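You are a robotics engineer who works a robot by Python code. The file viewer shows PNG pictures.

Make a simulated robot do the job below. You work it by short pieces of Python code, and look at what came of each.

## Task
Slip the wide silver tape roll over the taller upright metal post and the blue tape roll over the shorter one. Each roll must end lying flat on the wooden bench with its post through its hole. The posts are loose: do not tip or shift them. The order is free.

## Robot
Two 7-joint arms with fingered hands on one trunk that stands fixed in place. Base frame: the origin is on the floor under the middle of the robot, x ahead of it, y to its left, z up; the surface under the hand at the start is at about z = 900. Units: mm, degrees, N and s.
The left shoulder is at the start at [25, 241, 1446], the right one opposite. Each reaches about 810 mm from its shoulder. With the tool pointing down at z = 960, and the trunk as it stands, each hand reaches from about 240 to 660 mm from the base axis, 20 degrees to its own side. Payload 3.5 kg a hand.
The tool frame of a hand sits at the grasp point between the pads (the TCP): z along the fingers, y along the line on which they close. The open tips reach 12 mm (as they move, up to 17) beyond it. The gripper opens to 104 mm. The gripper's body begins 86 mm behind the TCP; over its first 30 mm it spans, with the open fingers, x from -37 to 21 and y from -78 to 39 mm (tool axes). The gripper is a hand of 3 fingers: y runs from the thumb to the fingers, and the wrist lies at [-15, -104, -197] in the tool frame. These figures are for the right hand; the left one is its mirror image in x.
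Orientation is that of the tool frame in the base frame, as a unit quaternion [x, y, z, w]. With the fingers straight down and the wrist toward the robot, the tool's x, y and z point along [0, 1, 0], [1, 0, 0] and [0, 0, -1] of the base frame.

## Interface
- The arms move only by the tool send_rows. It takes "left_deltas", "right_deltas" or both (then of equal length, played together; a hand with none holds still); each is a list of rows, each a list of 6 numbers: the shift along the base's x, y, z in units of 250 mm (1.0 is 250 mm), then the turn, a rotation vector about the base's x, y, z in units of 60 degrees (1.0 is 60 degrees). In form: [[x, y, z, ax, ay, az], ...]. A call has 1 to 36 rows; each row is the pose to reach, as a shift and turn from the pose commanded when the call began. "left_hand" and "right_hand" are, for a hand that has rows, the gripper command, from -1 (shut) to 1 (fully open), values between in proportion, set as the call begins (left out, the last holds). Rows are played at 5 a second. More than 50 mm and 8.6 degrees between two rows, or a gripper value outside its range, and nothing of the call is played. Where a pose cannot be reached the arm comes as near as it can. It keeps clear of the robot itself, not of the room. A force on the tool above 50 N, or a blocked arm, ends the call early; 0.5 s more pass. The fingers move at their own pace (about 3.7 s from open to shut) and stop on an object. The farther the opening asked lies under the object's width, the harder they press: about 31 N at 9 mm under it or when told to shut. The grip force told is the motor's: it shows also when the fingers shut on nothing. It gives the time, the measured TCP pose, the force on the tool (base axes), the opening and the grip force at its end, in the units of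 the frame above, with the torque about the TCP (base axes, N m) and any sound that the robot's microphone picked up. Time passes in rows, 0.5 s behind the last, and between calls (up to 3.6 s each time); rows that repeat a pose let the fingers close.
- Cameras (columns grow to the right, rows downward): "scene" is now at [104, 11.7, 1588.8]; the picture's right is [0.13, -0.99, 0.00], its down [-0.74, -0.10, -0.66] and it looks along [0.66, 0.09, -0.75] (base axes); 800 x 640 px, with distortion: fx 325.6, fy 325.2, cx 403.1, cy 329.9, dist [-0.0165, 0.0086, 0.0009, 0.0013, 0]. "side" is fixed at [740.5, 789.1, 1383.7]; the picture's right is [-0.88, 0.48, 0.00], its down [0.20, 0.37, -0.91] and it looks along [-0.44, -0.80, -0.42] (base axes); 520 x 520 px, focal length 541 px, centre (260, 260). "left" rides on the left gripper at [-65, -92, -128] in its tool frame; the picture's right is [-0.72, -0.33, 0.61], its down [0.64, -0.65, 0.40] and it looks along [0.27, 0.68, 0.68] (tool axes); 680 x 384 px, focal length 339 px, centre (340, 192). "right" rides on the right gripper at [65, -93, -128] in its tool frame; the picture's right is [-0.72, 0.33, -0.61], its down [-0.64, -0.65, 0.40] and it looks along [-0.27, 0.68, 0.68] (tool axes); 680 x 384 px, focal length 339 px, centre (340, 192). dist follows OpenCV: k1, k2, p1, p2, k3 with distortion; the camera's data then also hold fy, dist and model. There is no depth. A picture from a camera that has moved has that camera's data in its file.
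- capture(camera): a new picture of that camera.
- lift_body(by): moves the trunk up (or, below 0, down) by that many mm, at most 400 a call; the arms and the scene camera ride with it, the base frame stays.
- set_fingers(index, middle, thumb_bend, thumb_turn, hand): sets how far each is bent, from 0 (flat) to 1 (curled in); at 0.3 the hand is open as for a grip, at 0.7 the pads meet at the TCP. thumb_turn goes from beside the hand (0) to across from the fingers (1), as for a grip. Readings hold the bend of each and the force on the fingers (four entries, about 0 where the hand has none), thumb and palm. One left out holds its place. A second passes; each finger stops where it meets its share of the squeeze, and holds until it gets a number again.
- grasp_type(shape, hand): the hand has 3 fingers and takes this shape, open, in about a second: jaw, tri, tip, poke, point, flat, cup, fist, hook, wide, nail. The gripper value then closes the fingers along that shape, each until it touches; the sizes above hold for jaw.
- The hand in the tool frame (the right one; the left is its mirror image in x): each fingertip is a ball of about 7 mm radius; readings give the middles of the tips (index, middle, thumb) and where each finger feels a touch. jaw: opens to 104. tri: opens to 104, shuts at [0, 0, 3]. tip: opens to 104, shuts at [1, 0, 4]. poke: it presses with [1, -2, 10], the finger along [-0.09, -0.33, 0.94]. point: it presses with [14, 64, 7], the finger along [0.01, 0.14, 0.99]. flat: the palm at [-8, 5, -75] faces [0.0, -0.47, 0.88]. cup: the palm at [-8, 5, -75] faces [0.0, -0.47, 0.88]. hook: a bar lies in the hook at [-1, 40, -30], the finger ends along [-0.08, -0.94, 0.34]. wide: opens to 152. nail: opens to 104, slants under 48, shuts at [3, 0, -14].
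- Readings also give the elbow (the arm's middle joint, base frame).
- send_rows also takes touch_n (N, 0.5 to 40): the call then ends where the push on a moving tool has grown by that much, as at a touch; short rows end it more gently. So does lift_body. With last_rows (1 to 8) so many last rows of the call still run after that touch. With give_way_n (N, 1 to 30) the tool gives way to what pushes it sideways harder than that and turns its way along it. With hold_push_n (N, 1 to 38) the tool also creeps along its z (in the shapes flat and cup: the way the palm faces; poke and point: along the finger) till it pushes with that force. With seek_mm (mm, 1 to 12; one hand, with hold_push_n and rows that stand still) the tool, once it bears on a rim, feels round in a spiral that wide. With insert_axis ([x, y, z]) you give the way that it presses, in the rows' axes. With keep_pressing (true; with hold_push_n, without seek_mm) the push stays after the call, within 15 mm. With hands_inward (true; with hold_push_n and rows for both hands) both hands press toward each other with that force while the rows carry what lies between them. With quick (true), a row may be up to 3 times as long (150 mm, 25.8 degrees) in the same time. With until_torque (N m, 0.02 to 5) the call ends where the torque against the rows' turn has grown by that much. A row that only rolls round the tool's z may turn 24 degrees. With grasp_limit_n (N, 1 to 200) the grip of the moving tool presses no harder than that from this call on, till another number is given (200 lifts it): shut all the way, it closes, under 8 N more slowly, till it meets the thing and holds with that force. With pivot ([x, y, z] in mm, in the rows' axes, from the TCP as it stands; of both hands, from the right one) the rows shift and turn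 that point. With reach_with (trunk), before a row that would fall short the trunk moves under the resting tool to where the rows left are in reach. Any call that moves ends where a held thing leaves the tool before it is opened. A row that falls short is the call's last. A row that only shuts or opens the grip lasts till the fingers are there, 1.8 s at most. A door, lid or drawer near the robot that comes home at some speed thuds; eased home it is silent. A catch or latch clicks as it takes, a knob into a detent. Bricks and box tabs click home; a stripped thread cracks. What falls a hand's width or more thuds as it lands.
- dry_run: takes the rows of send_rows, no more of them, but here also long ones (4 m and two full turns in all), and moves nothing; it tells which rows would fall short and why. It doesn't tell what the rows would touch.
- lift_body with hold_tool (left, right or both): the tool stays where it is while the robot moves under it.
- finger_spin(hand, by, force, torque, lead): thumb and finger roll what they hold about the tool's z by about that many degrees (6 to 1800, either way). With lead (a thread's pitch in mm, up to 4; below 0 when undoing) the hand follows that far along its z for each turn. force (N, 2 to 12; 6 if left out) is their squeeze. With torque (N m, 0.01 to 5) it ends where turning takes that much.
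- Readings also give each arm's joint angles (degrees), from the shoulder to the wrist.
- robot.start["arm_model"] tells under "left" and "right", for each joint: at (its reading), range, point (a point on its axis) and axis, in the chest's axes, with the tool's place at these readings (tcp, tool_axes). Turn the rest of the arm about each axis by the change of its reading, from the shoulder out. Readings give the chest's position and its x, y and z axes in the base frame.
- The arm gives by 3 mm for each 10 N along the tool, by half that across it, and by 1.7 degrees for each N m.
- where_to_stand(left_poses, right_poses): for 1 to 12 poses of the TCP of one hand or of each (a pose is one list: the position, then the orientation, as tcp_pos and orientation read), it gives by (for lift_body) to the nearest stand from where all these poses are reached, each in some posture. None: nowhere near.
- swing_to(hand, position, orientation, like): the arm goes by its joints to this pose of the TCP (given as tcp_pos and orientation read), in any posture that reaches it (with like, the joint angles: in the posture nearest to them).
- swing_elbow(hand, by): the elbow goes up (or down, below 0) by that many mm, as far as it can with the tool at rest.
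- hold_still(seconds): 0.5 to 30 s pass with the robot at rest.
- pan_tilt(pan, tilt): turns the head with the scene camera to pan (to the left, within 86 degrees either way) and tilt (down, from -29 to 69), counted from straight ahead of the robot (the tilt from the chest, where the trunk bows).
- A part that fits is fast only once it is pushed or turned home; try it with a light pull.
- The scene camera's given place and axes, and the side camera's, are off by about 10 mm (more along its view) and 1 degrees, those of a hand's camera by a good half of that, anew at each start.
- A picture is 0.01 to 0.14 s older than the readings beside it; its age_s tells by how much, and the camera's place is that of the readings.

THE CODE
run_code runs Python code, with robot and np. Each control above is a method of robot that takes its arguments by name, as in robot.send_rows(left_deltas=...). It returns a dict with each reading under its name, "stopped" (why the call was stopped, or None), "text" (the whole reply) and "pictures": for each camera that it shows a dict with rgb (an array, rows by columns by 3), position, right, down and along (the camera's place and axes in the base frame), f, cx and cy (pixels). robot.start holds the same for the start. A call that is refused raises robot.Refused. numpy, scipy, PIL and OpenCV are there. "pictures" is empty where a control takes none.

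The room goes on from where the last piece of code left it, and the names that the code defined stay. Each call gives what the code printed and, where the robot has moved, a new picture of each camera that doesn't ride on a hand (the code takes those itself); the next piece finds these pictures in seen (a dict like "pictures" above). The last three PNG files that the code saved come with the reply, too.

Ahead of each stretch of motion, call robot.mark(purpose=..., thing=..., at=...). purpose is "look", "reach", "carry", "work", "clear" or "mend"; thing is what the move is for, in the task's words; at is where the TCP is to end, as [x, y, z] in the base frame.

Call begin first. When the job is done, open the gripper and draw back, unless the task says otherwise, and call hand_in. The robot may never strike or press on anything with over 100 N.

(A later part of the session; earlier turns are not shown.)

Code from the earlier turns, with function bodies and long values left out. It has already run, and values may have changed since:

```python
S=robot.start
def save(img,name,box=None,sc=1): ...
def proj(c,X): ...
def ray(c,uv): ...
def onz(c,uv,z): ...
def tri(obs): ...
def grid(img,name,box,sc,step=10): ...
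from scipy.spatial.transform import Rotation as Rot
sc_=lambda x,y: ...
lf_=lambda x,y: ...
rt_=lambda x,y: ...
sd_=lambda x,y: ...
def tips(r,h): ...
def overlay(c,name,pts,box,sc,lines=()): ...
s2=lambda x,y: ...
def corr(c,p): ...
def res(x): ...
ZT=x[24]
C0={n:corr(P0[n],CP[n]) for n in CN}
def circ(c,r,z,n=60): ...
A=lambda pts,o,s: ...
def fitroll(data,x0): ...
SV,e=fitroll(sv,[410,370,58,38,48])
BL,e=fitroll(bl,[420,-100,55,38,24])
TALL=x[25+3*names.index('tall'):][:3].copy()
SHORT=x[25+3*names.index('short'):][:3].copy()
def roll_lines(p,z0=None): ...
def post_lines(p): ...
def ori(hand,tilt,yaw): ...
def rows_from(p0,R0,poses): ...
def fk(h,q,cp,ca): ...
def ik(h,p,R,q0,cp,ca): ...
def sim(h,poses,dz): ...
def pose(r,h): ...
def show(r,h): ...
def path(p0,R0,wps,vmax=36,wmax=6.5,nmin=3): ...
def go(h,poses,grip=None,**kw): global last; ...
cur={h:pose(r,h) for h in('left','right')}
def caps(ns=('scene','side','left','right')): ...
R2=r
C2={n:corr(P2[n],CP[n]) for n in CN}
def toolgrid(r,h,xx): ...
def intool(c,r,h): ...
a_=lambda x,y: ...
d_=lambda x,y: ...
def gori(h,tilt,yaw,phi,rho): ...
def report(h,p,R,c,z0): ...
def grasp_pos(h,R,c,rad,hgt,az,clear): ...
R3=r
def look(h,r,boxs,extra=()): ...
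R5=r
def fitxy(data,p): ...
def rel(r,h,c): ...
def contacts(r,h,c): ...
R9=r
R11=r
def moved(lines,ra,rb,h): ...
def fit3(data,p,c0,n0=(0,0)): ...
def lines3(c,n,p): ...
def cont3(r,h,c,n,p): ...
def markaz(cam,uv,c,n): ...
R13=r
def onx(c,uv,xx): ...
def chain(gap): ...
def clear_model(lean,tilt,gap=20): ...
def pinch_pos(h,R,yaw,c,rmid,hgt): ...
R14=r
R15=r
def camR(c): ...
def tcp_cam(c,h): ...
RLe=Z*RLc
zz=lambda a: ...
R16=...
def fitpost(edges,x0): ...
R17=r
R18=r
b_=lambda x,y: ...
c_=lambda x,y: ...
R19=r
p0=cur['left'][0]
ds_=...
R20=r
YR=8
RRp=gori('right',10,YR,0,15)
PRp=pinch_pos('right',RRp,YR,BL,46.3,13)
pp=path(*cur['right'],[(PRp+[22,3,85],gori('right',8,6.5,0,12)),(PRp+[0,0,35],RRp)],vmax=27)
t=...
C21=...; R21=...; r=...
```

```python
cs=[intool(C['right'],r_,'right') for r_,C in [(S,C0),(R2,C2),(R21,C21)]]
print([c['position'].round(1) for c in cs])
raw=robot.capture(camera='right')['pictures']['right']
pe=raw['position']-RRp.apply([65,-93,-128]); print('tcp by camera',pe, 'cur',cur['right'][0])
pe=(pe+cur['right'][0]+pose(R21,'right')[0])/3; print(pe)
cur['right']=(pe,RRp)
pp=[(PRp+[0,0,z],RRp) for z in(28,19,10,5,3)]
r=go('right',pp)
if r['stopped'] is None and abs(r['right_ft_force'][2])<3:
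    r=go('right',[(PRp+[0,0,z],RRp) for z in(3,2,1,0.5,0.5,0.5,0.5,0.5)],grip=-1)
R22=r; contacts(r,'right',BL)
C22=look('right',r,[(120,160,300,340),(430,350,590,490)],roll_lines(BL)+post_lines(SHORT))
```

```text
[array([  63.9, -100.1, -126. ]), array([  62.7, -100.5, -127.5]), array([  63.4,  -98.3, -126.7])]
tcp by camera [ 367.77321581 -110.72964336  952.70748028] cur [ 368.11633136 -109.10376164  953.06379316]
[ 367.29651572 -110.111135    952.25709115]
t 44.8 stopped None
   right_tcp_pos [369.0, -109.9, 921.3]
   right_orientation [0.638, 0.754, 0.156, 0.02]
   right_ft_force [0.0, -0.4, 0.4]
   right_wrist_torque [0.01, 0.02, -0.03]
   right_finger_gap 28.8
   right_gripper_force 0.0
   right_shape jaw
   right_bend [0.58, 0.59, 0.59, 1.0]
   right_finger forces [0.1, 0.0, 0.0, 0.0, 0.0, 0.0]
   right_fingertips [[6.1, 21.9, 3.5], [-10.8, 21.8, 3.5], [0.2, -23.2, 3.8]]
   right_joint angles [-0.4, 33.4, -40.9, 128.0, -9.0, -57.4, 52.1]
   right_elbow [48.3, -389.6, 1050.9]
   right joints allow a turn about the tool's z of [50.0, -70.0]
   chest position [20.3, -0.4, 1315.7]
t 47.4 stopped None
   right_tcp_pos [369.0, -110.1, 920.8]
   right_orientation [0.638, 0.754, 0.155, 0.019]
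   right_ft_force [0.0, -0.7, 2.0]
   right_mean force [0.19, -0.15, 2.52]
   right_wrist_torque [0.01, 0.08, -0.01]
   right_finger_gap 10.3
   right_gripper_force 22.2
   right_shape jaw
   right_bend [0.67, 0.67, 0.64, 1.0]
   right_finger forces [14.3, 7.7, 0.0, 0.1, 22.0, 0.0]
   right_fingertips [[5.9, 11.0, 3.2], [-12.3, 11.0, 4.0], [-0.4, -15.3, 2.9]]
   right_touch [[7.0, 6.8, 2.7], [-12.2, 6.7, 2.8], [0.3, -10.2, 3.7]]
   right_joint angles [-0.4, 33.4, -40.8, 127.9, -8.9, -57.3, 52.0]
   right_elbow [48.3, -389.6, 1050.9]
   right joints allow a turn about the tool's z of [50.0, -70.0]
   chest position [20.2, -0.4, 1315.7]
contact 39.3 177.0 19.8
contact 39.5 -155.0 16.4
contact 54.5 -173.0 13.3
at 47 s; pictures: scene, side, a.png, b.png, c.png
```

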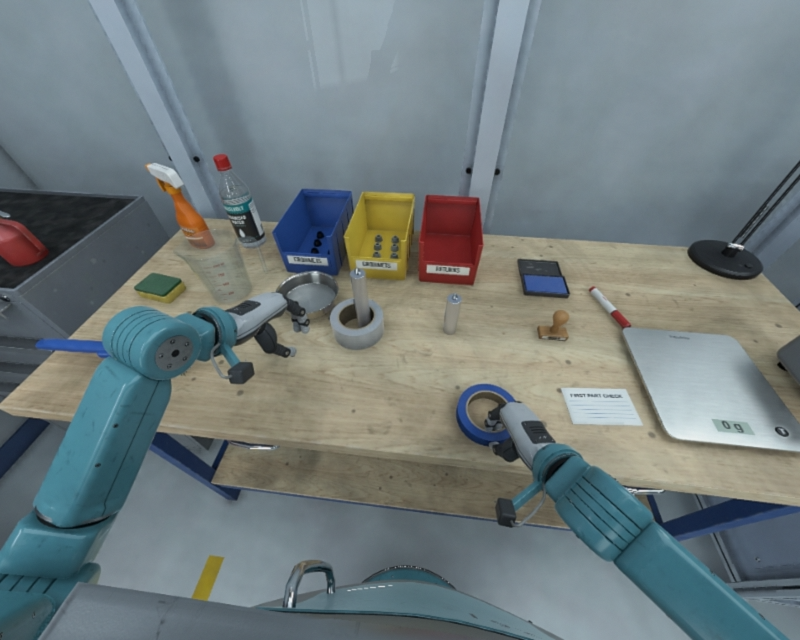

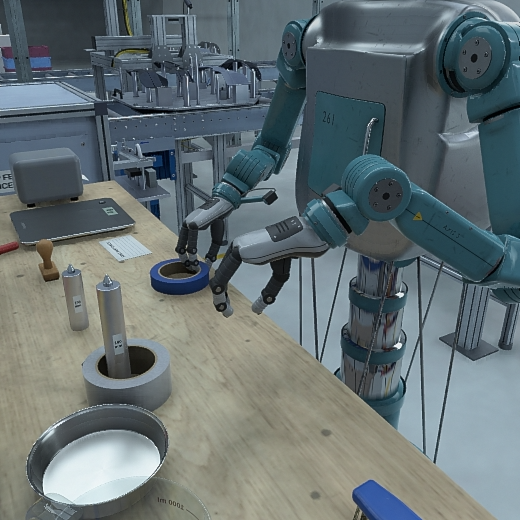

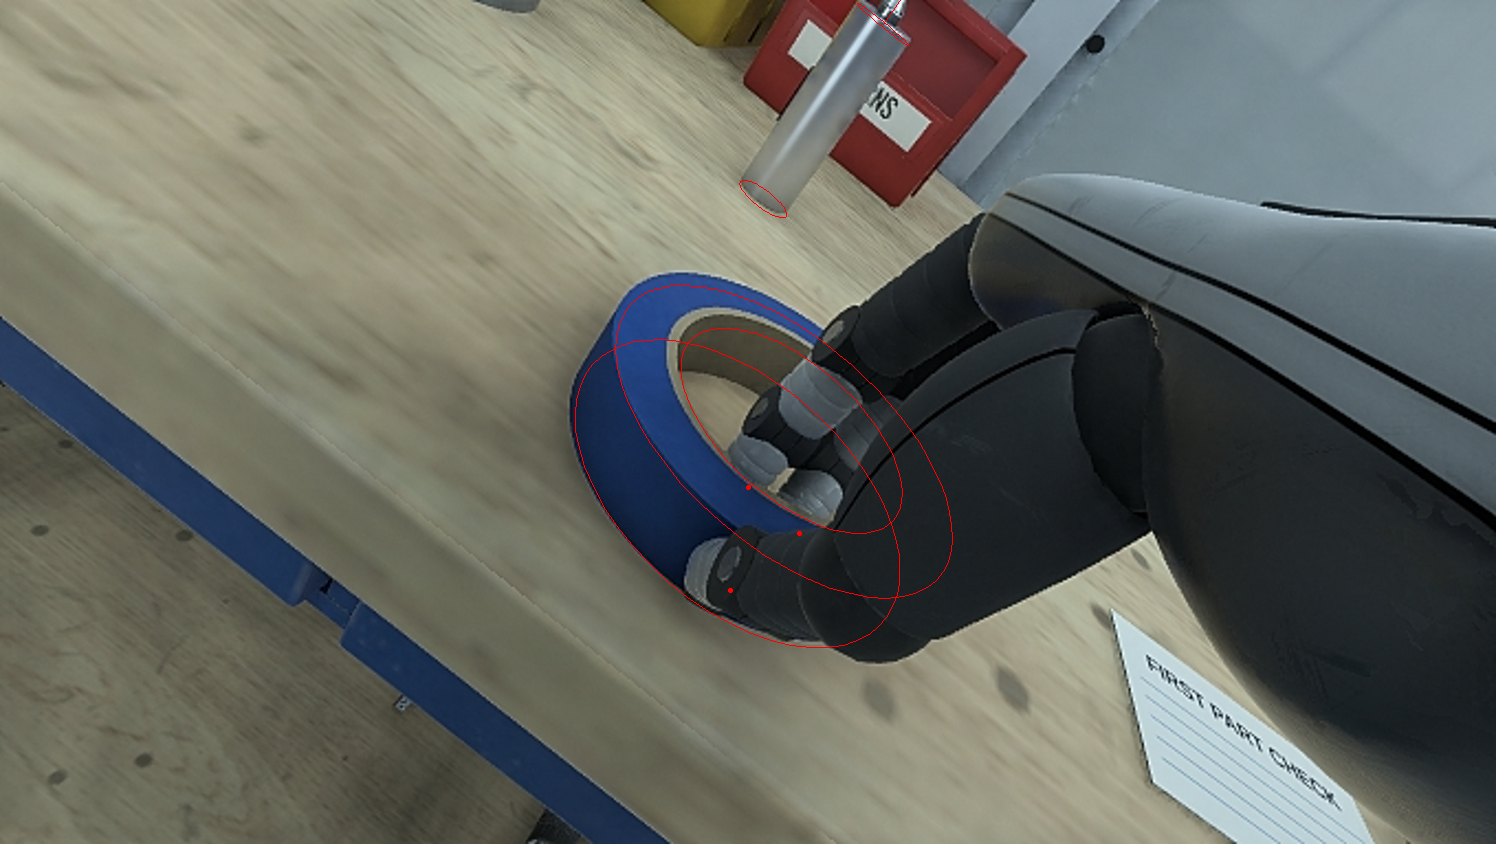

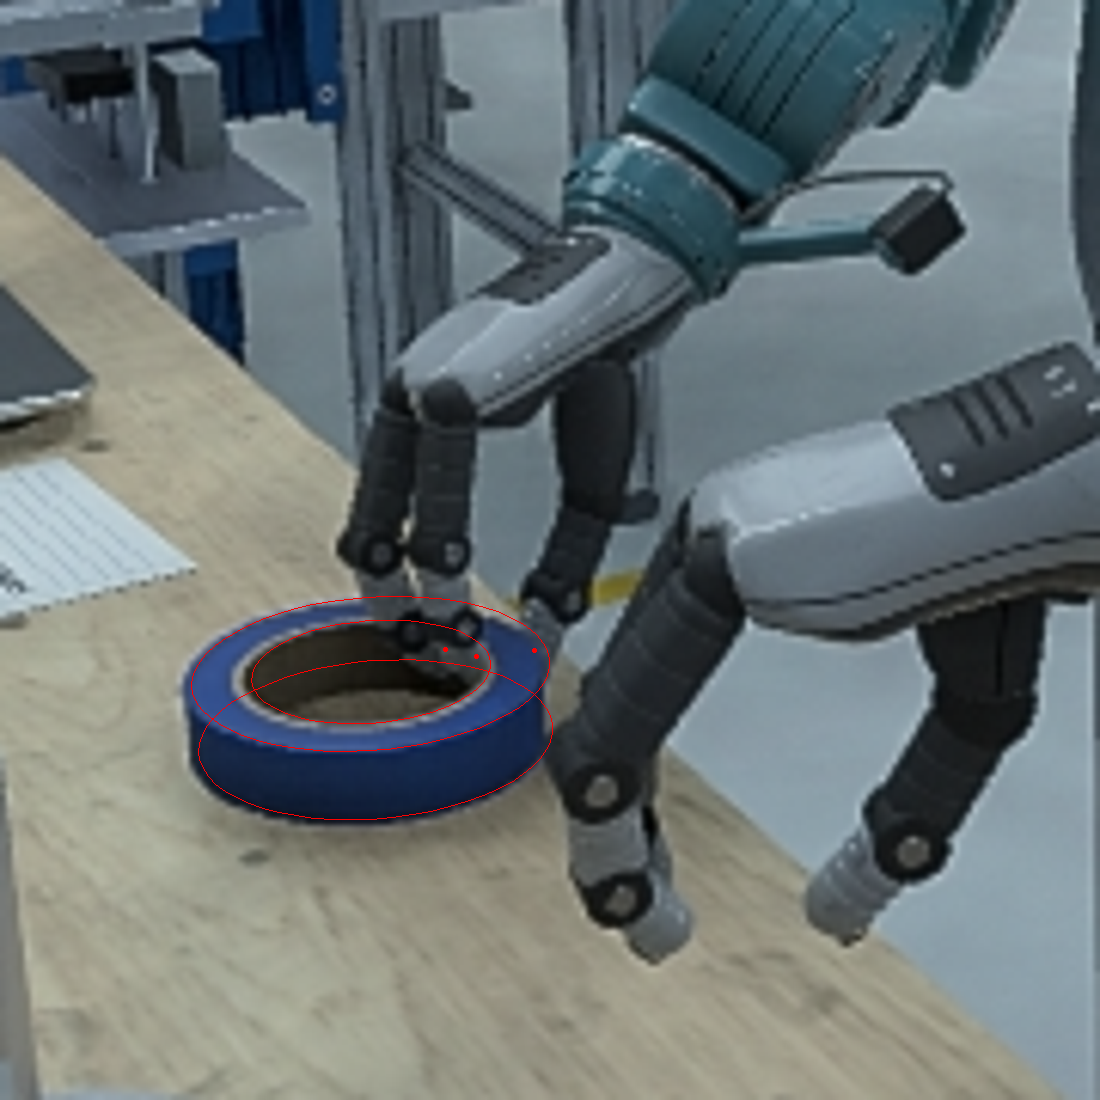

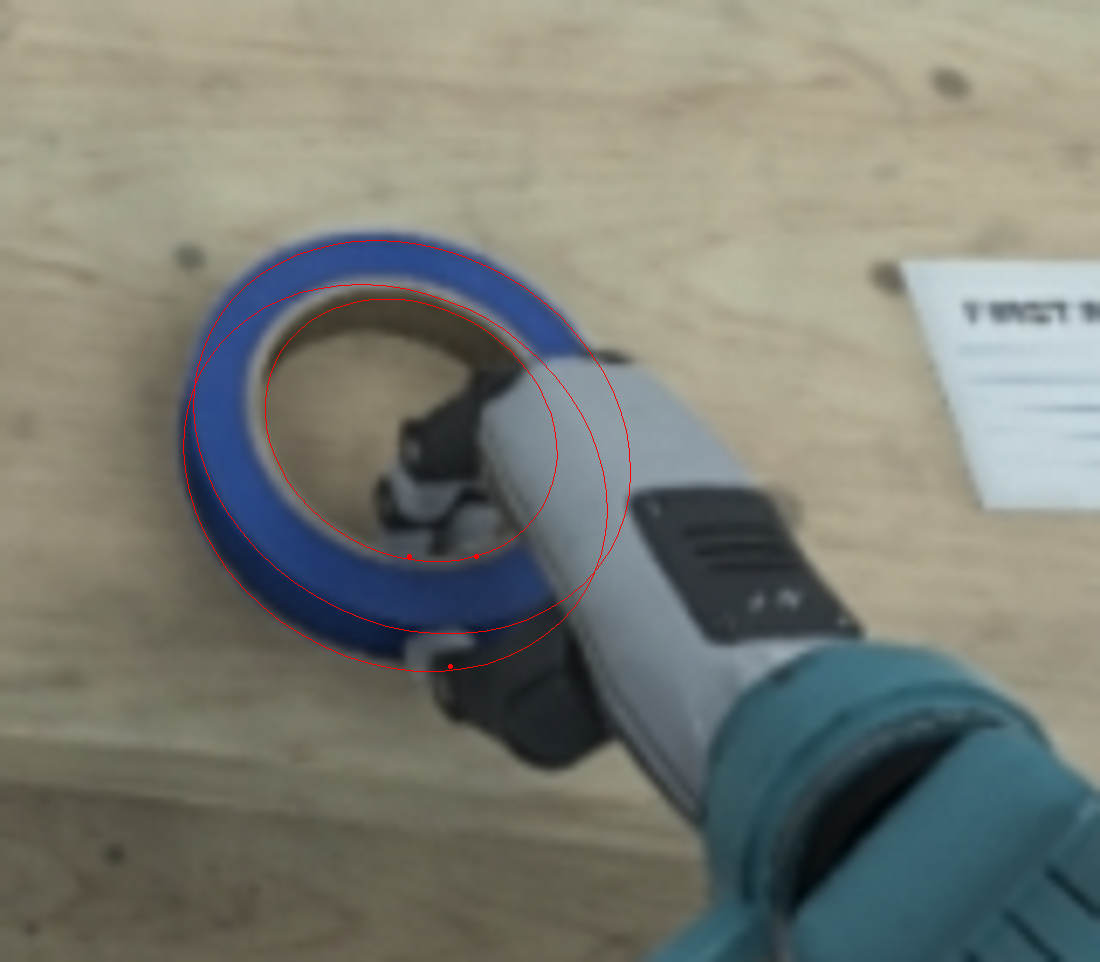

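```python
robot.mark(purpose='carry',thing='blue tape roll',at=[567,-50,918])
p0=cur['right'][0]
pp=[(p0+d,RRp) for d in ([0,0,4],[0,0,12],[2,1,22],[6,2,31],[9,3,35])]
r=go('right',pp); R23=r
cexp=np.array([416.3+9,-103.2+3,ZT+11.8+35])
C23=look('right',r,[(120,160,300,340),(420,330,580,470)],lines3(cexp,[0,0,1],BL)+post_lines(SHORT))
```

```text
t 48.9 stopped None
   right_tcp_pos [379.0, -107.0, 955.8]
   right_orientation [0.638, 0.754, 0.155, 0.02]
   right_ft_force [0.4, 1.0, -1.8]
   right_wrist_torque [-0.02, 0.07, -0.01]
   right_finger_gap 10.2
   right_gripper_force 21.8
   right_shape jaw
   right_bend [0.67, 0.67, 0.64, 1.0]
   right_finger forces [13.7, 7.1, 0.0, 0.0, 20.7, 0.0]
   right_fingertips [[5.9, 11.0, 3.2], [-12.3, 11.0, 4.0], [-0.4, -15.3, 2.9]]
   right_touch [[8.0, 7.2, 3.6], [-12.3, 6.9, 2.5], [0.8, -9.3, 3.8]]
   right_joint angles [3.6, 32.7, -40.0, 132.1, -4.5, -64.4, 49.6]
   right_elbow [64.3, -388.7, 1051.2]
   right joints allow a turn about the tool's z of [60.0, -310.0]
   chest position [20.3, -0.4, 1315.7]
at 49 s; pictures: scene, side, a.png, b.png, c.png
```

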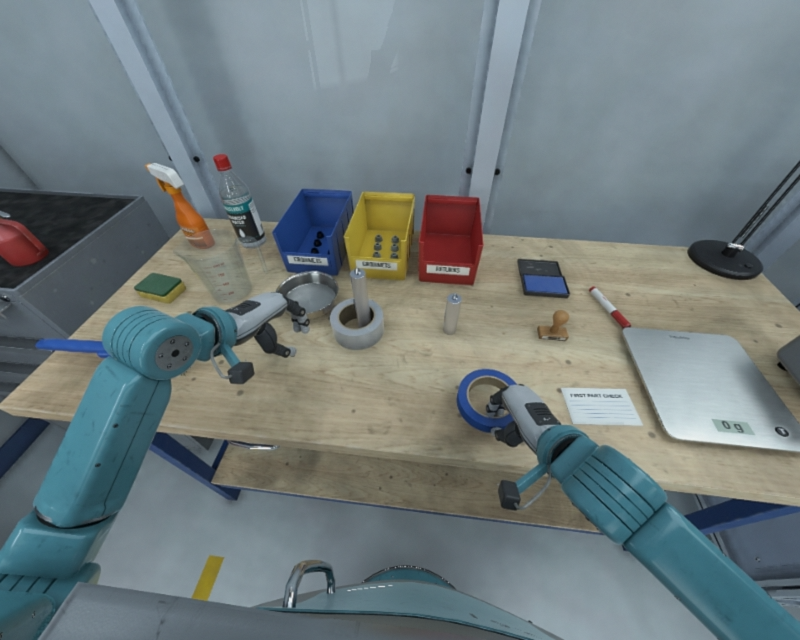

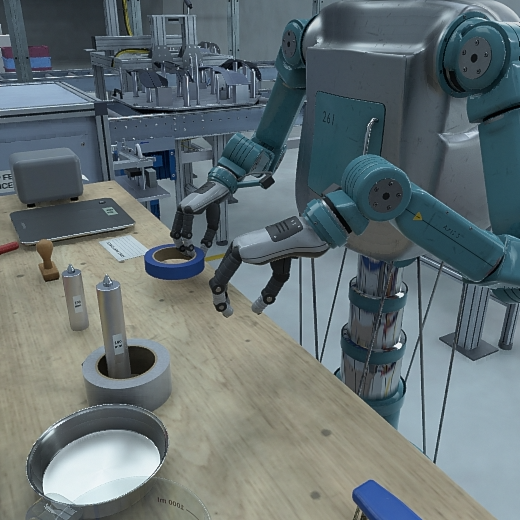

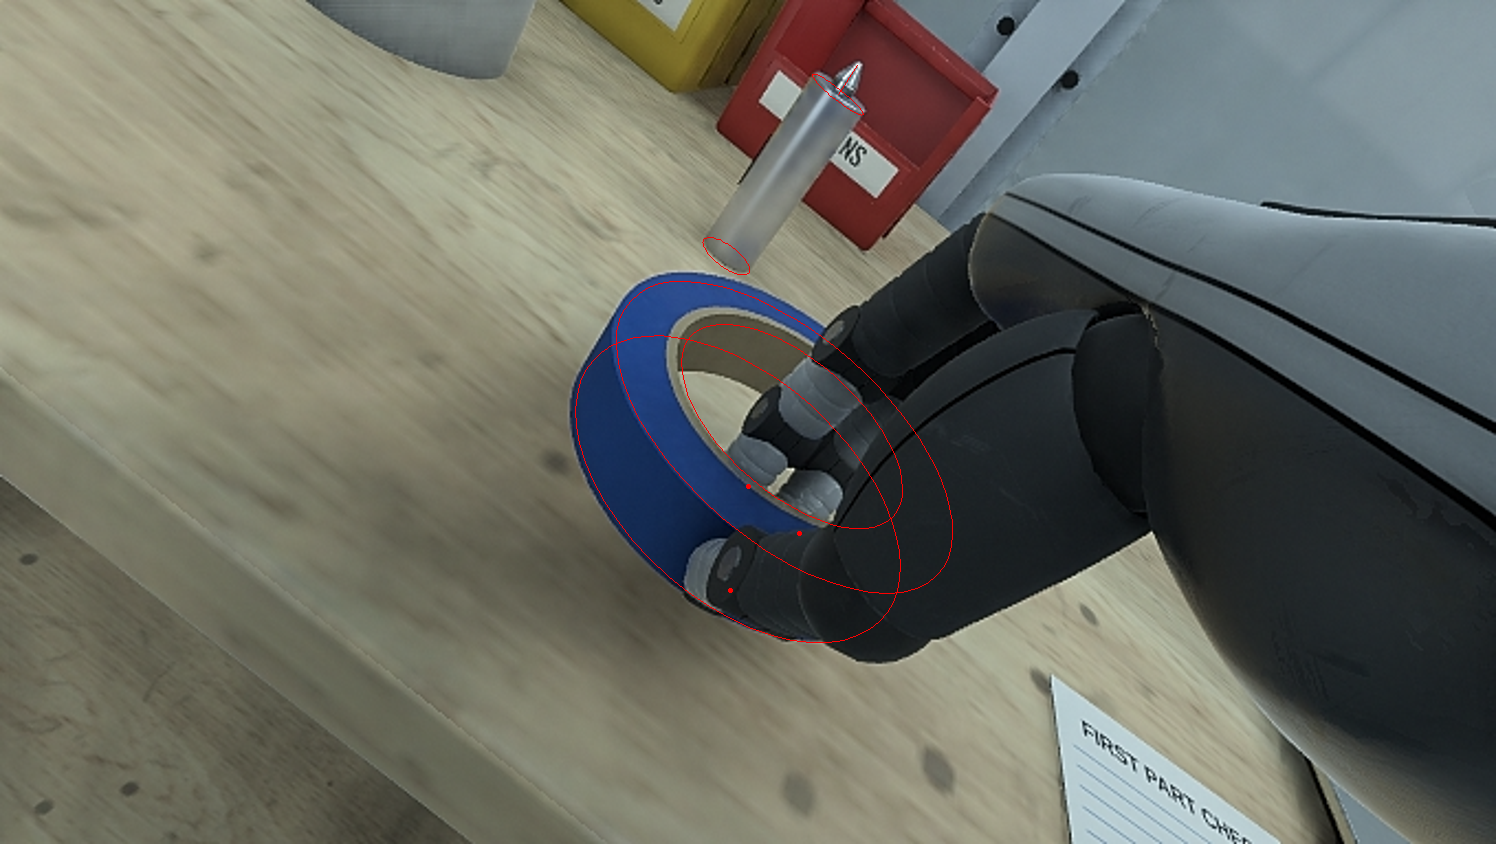

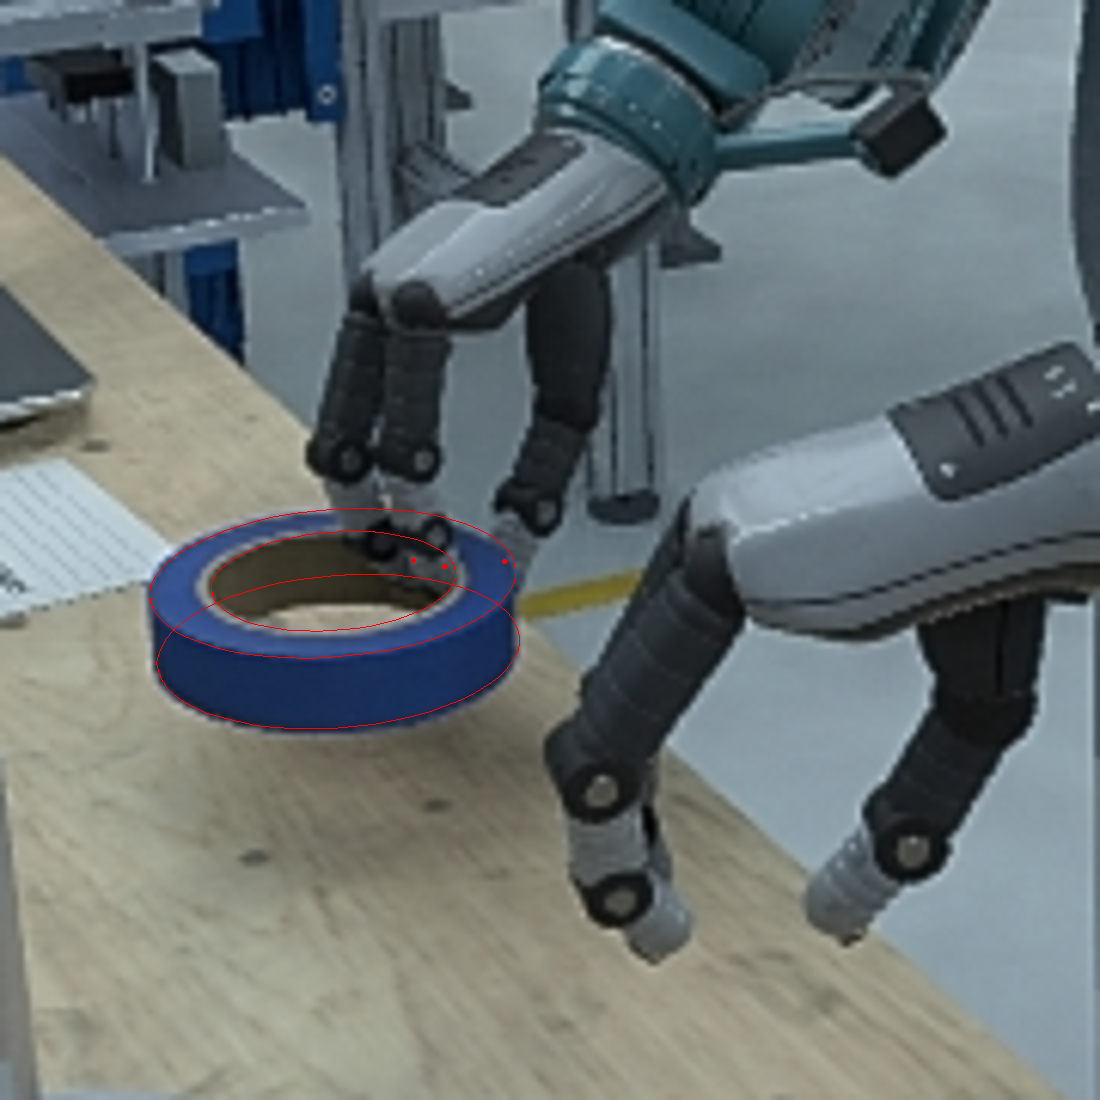

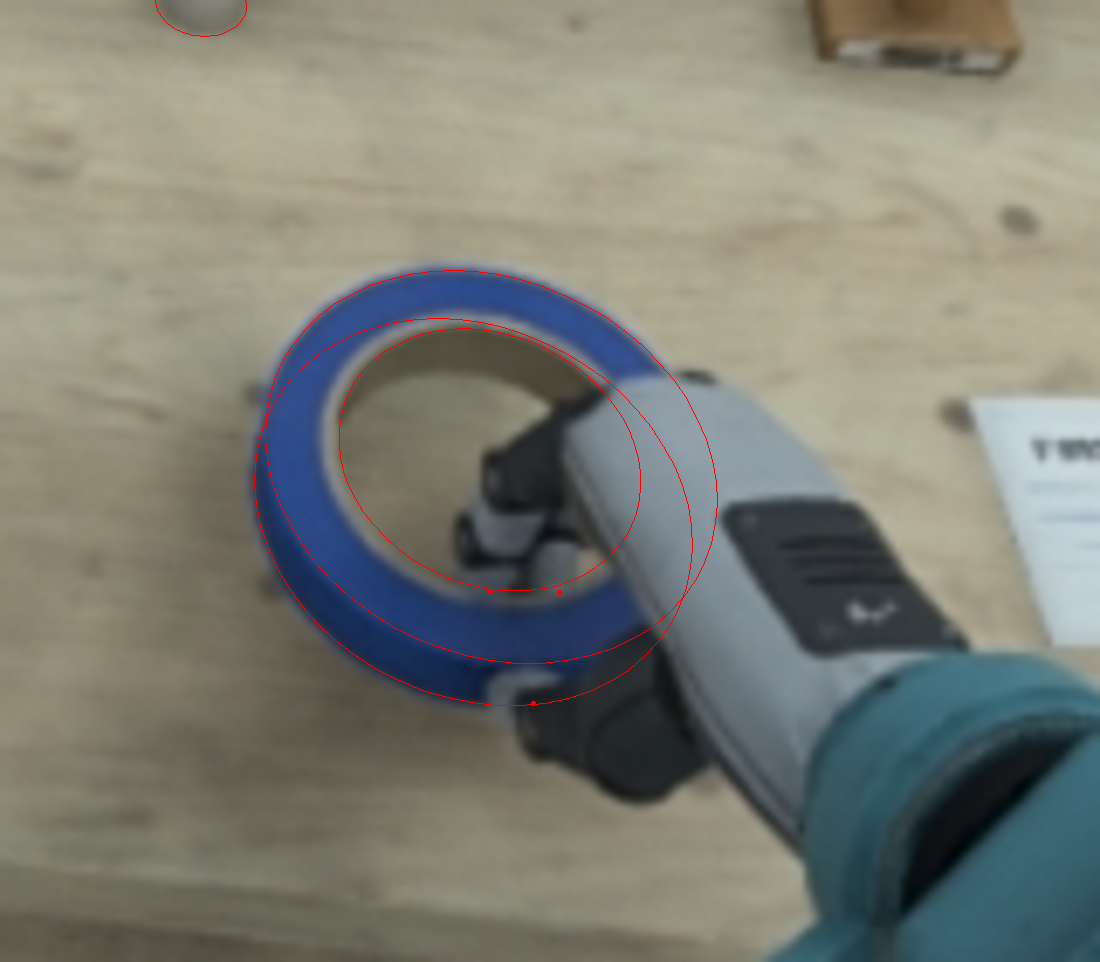

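```python
b_=lambda x,y:(120+x/6.111,160+y/6.111); c_=lambda x,y:(420+x/6.875,330+y/6.875)
BLp=np.array([0,0,56,38,24.])
dr=[(C23['right'],'ot',[d_(682,272),d_(612,330),d_(790,310),d_(660,455),d_(720,522)]),(C23['right'],'it',[d_(722,314),d_(677,355),d_(790,335),d_(705,425),d_(790,505)]),(C23['right'],'ob',[d_(570,410),d_(620,530)])]
ds=[(C23['side'],'ot',[b_(148,600),b_(320,656),b_(280,519),b_(450,635)]),(C23['side'],'it',[b_(209,592),b_(310,534),b_(320,630)]),(C23['side'],'ob',[b_(320,731),b_(200,707),b_(460,703)])]
dc=[(C23['scene'],'ot',[c_(450,265),c_(261,430),c_(600,315),c_(330,305)]),(C23['scene'],'it',[c_(460,325),c_(339,440),c_(420,555)]),(C23['scene'],'ob',[c_(330,637),c_(450,702)])]
for dd in(dr,ds+dc,dr+ds+dc):
    c,n,e=fit3(dd,BLp,cexp); print(c.round(1),np.degrees(n[:2]).round(1),round(e,2))
K={}
for nm,o in {'iPIPcap':[(C23['scene'],c_(493,473)),(C23['right'],d_(834,333)),(C23['side'],b_(423,458))],'iDIPcap':[(C23['scene'],c_(463,537)),(C23['right'],d_(760,408)),(C23['side'],b_(433,534))]}.items():
    X,e=tri(o); K[nm]=X; print(nm,(X-c).round(1),e)
pR=cur['right'][0]; cb=dict(C23['side']); cb['position']=RRp.inv().apply(cb['position']-pR)
for k in('right','down','along'): cb[k]=RRp.inv().apply(cb[k])
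print('iPIPcap tool',RRp.inv().apply(K['iPIPcap']-pR).round(1))
for nm,uv,xx in(('mPIP',b_(333,455),-13),('mDIP',b_(366,535),-12.5)):
    v=onx(cb,uv,xx); print(nm,v,(pR+RRp.apply(v)-c).round(1))
print(pR,c-pR)
```

```text
[423.1 -98.9 950.2] [-0.6 -0.6] 0.66
[ 425.8 -100.   947.7] [-1.2 -0.4] 1.02
[425.9 -98.8 948.4] [-1.1 -0.6] 1.03
iPIPcap [-28.8   7.2  49.3] [array([-0.3,  0.1]), array([0.6, 0.4]), array([-0.1, -0.1])]
iDIPcap [-30.7   9.   23.7] [array([-0. , -0.4]), array([0.8, 0.6]), array([0.4, 0.2])]
iPIPcap tool [ 17.8  32.5 -34.4]
mPIP [-13.   45.5 -31. ] [-10.  -20.2  44.3]
mDIP [-12.5  31.9  -6.1] [-17.4 -16.4  17.1]
[ 377.11633136 -106.10376164  953.56379316] [48.81410894  7.31665189 -5.18733119]
at 49 s; pictures: none, as the robot has not moved
```

```python
offR=np.array([48.5,7.2,-5.2]); Z2=Rot.from_euler('z',8,degrees=True); RRe=Z2*RRp
SP=np.array([622.4,-30.2,0]); endR=SP-Z2.apply([8,11,0])-Z2.apply(offR); endR[2]=1046; print(endR)
robot.mark(purpose='carry',thing='blue tape roll',at=[round(float(endR[0])),round(float(endR[1])),917])
zz=lambda a:Rot.from_euler('z',a,degrees=True)*RRp
pp=path(pR,RRp,[([425,-94,1018],zz(2)),([492,-76,1052],zz(5)),([545,-62,1055],zz(7)),(endR,RRe)],vmax=28)
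ok=True
for p,R in pp:
    cc_=p+(R*RRp.inv()).apply(offR); dxy=np.linalg.norm(cc_[:2]-SP[:2])-71; dz=cc_[2]-12-1017
    print(p.round(),round(dxy),round(dz)); ok&=(dxy>20 or dz>9)
t=robot.dry_run(right_deltas=rows_from(*cur['right'],pp+[(np.r_[endR[:2],z],RRe) for z in(990,950,915)]))['text']; print(t,ok)
if ok and t.startswith('every'):
    r=go('right',pp); R24=r
    cexp=endR+Z2.apply(offR)
    C24=look('right',r,[(20,170,190,340),(400,230,540,350)],lines3(cexp,[0,0,1],BLp)+post_lines(SHORT))
```

```text
[ 568.98280455  -56.08615906 1046.        ]
[ 381. -105.  961.] 134 -73
[ 390. -103.  978.] 124 -56
[ 406.  -99. 1000.] 107 -34
[ 425.  -94. 1018.] 88 -16
[ 446.  -88. 1034.] 66 -1
[ 471.  -82. 1047.] 40 12
[ 496.  -75. 1052.] 14 18
[ 523.  -68. 1054.] -13 20
[ 549.  -61. 1055.] -40 20
[ 564.  -57. 1049.] -54 14
[ 569.  -56. 1046.] -57 12
every row is in reach
right fingertips at the last pose, as now bent (base frame): [[579.0, -47.0, 916.0], [585.0, -63.0, 913.0], [557.0, -59.0, 909.0]] True
t 51.5 stopped None
   right_tcp_pos [570.0, -56.3, 1048.1]
   right_orientation [0.586, 0.795, 0.157, 0.01]
   right_ft_force [0.1, 0.1, -0.8]
   right_wrist_torque [-0.02, 0.03, 0.01]
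   right_finger_gap 10.3
   right_gripper_force 22.1
   right_shape jaw
   right_bend [0.67, 0.67, 0.64, 1.0]
   right_finger forces [13.0, 7.6, 0.0, 0.0, 20.8, 0.1]
   right_fingertips [[5.9, 11.0, 3.2], [-11.2, 10.9, 4.1], [-0.4, -15.3, 2.9]]
   right_touch [[6.4, 6.5, 3.6], [-11.3, 6.8, 2.4], [0.2, -10.2, 4.1]]
   right_joint angles [41.9, 17.2, -38.2, 98.2, 23.3, -66.2, 30.3]
   right_elbow [242.9, -311.6, 1099.4]
   right joints allow a turn about the tool's z of [140.0, -110.0]
   chest position [20.4, -0.4, 1315.6]
at 51 s; pictures: scene, side, a.png, b.png, c.png
```

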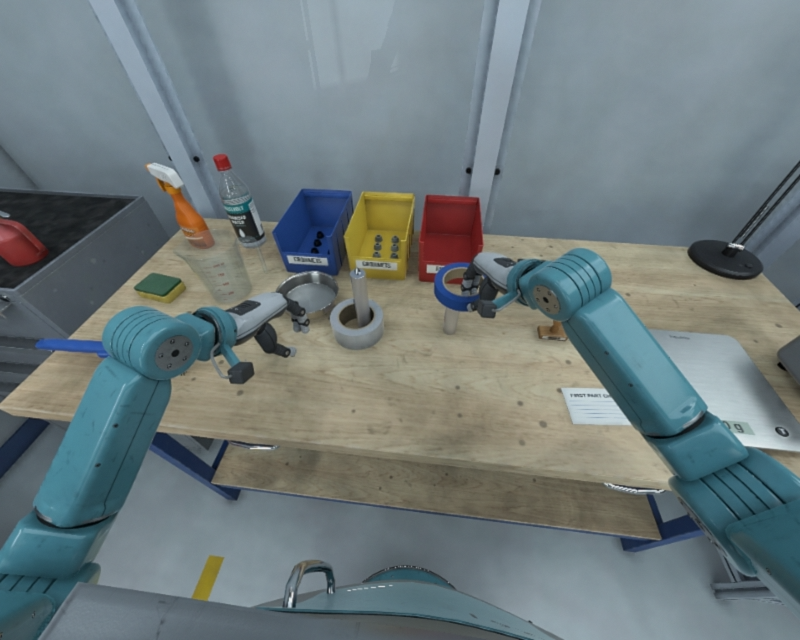

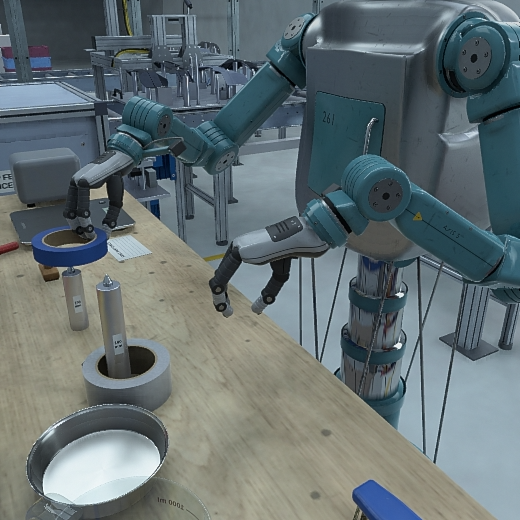

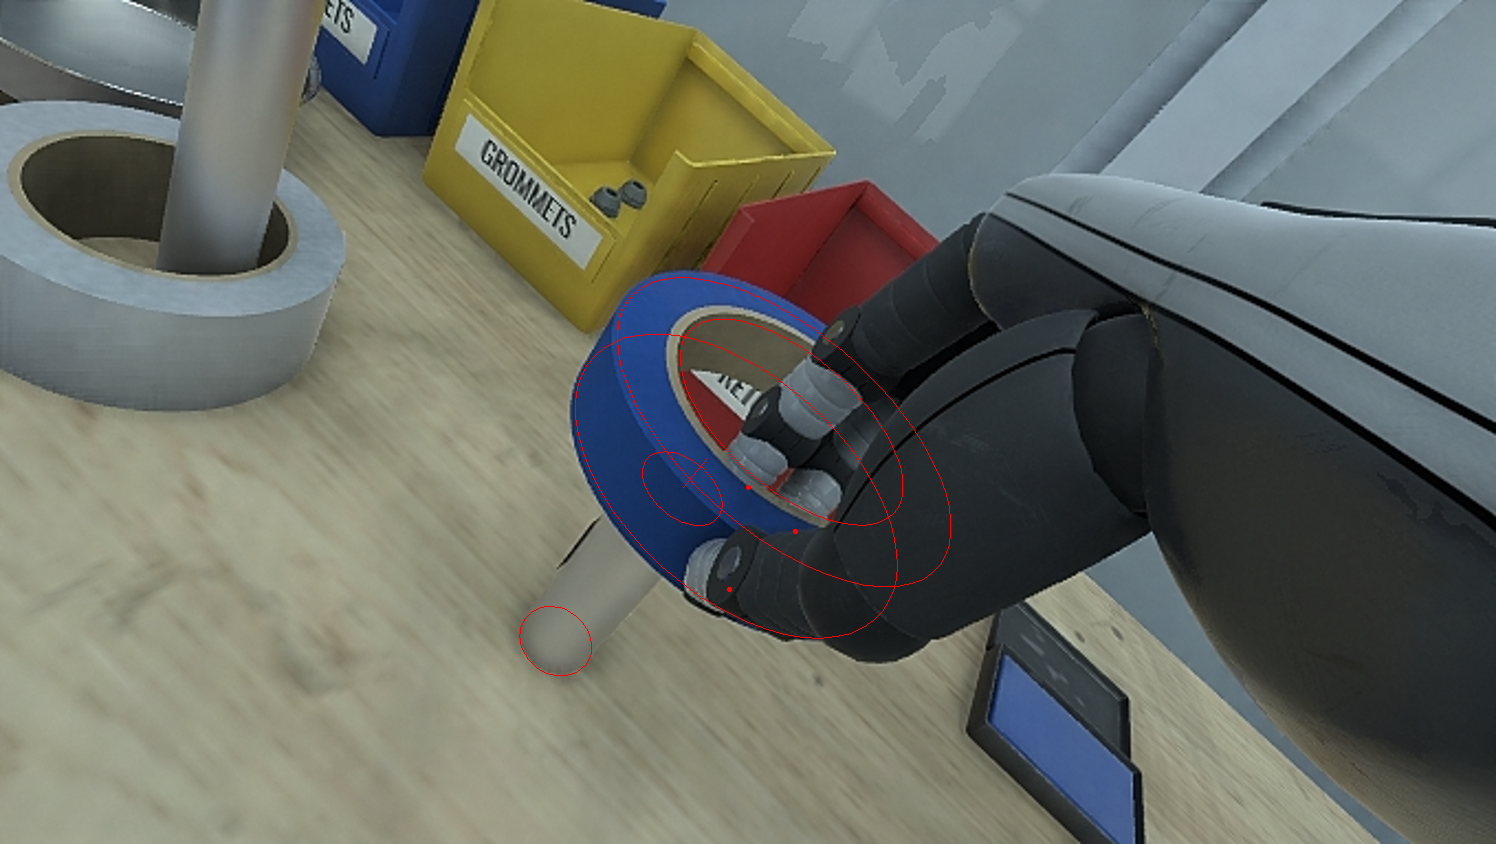

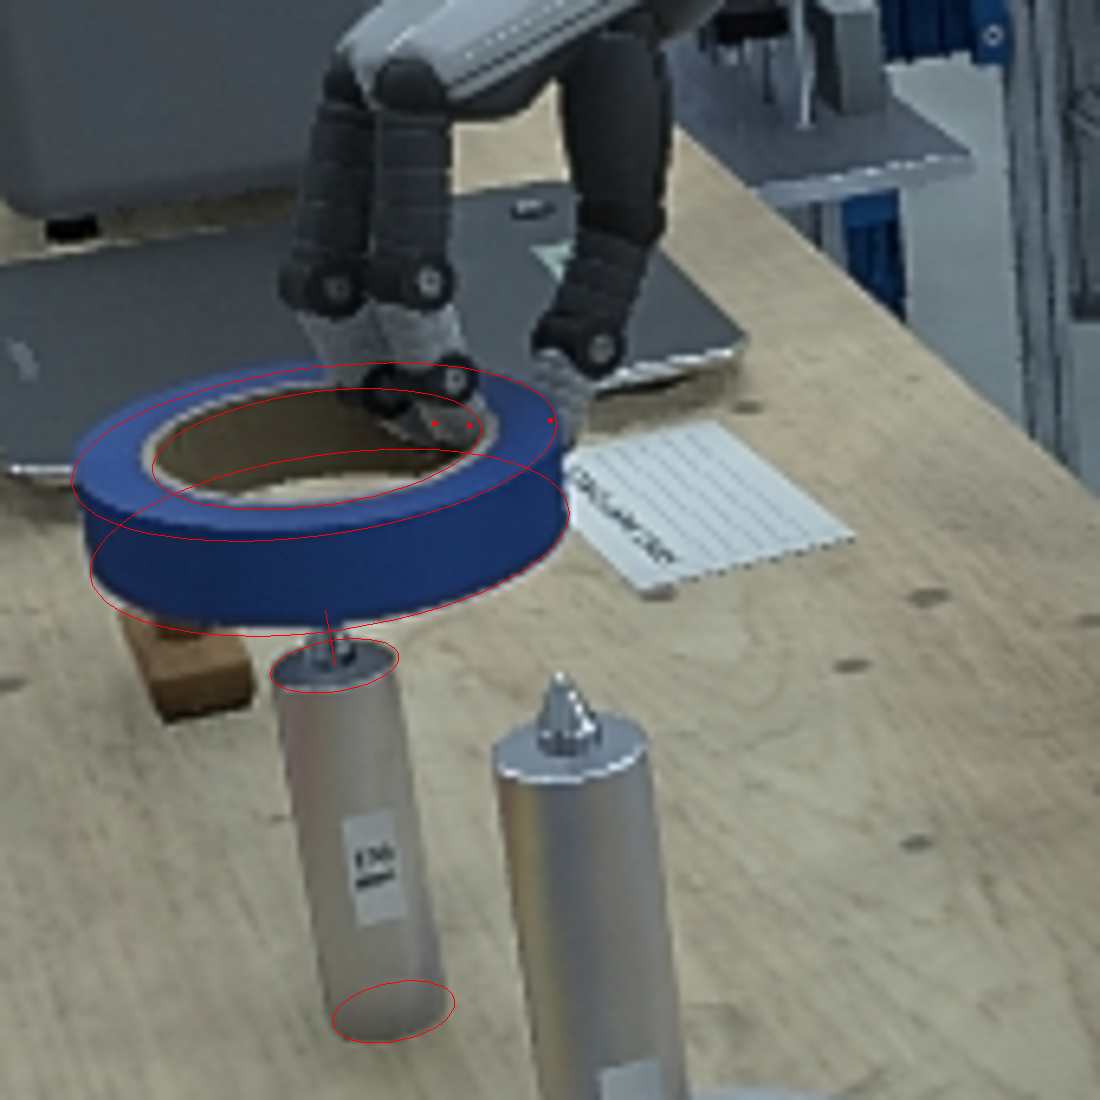

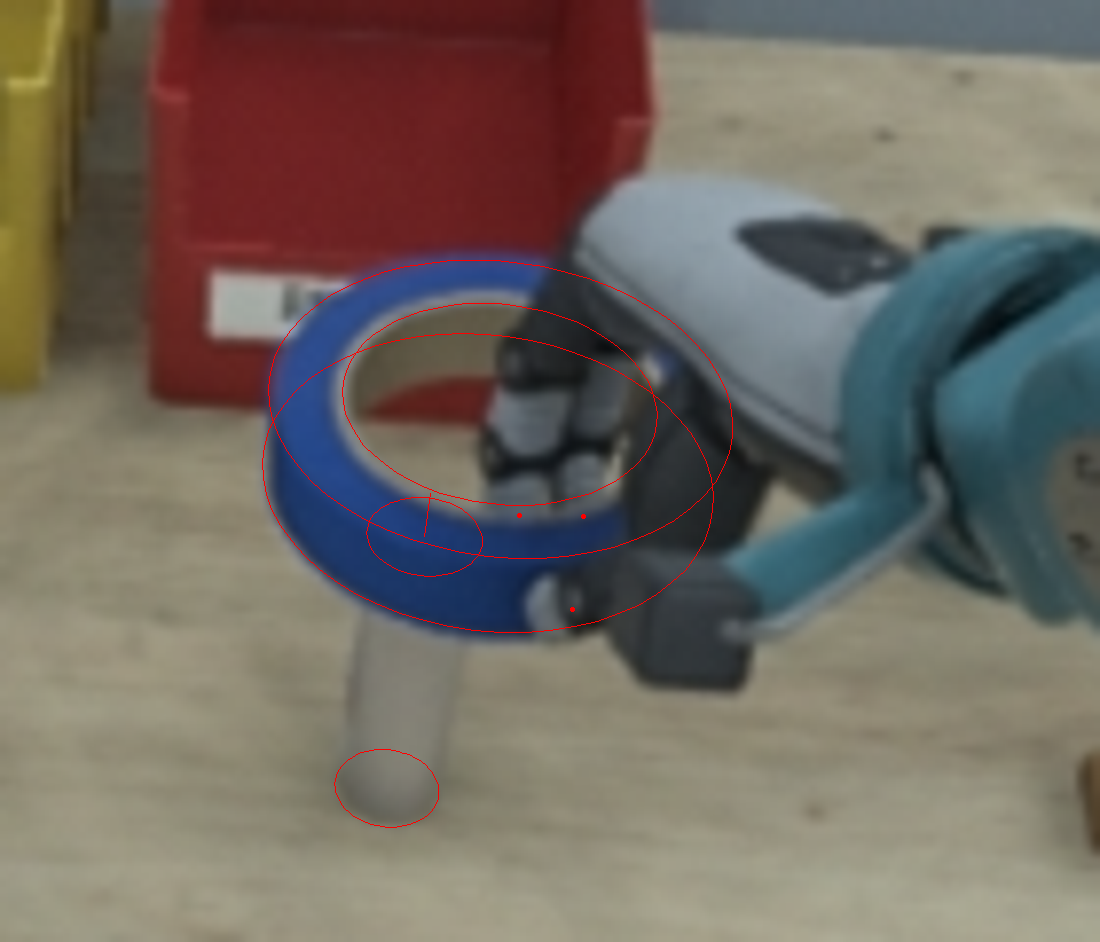

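```python
e2=endR+[0.6,-0.3,0]
zs=(1042,1033,1021,1008,994,980,966,952,940,931,925,921.5,919.5,918.5)
r=go('right',[(np.r_[e2[:2],z],RRe) for z in zs]); R25=r
cexp=np.r_[(e2+Z2.apply(offR))[:2],ZT+12]
C25=look('right',r,[(20,220,190,390),(400,270,540,390)],lines3(cexp,[0,0,1],BLp)+post_lines(SHORT))
```

```text
t 54.4 stopped None
   right_tcp_pos [570.6, -55.4, 920.4]
   right_orientation [0.585, 0.795, 0.158, 0.011]
   right_ft_force [1.1, -0.2, 2.7]
   right_wrist_torque [0.01, 0.07, 0.01]
   right_finger_gap 10.3
   right_gripper_force 22.3
   right_shape jaw
   right_bend [0.67, 0.67, 0.64, 1.0]
   right_finger forces [14.1, 8.2, 0.0, 0.0, 21.5, 0.0]
   right_fingertips [[5.9, 11.0, 3.2], [-11.2, 10.9, 4.1], [-0.4, -15.3, 2.9]]
   right_touch [[7.4, 6.5, 2.1], [-10.9, 5.9, 2.5], [-0.4, -10.0, 4.4]]
   right_joint angles [33.0, 15.1, -40.7, 82.9, 17.8, -45.1, 27.2]
   right_elbow [206.5, -303.0, 1069.1]
   right joints allow a turn about the tool's z of [60.0, -30.0]
   chest position [20.2, -0.4, 1315.7]
at 54 s; pictures: scene, side, a.png, b.png, c.png
```

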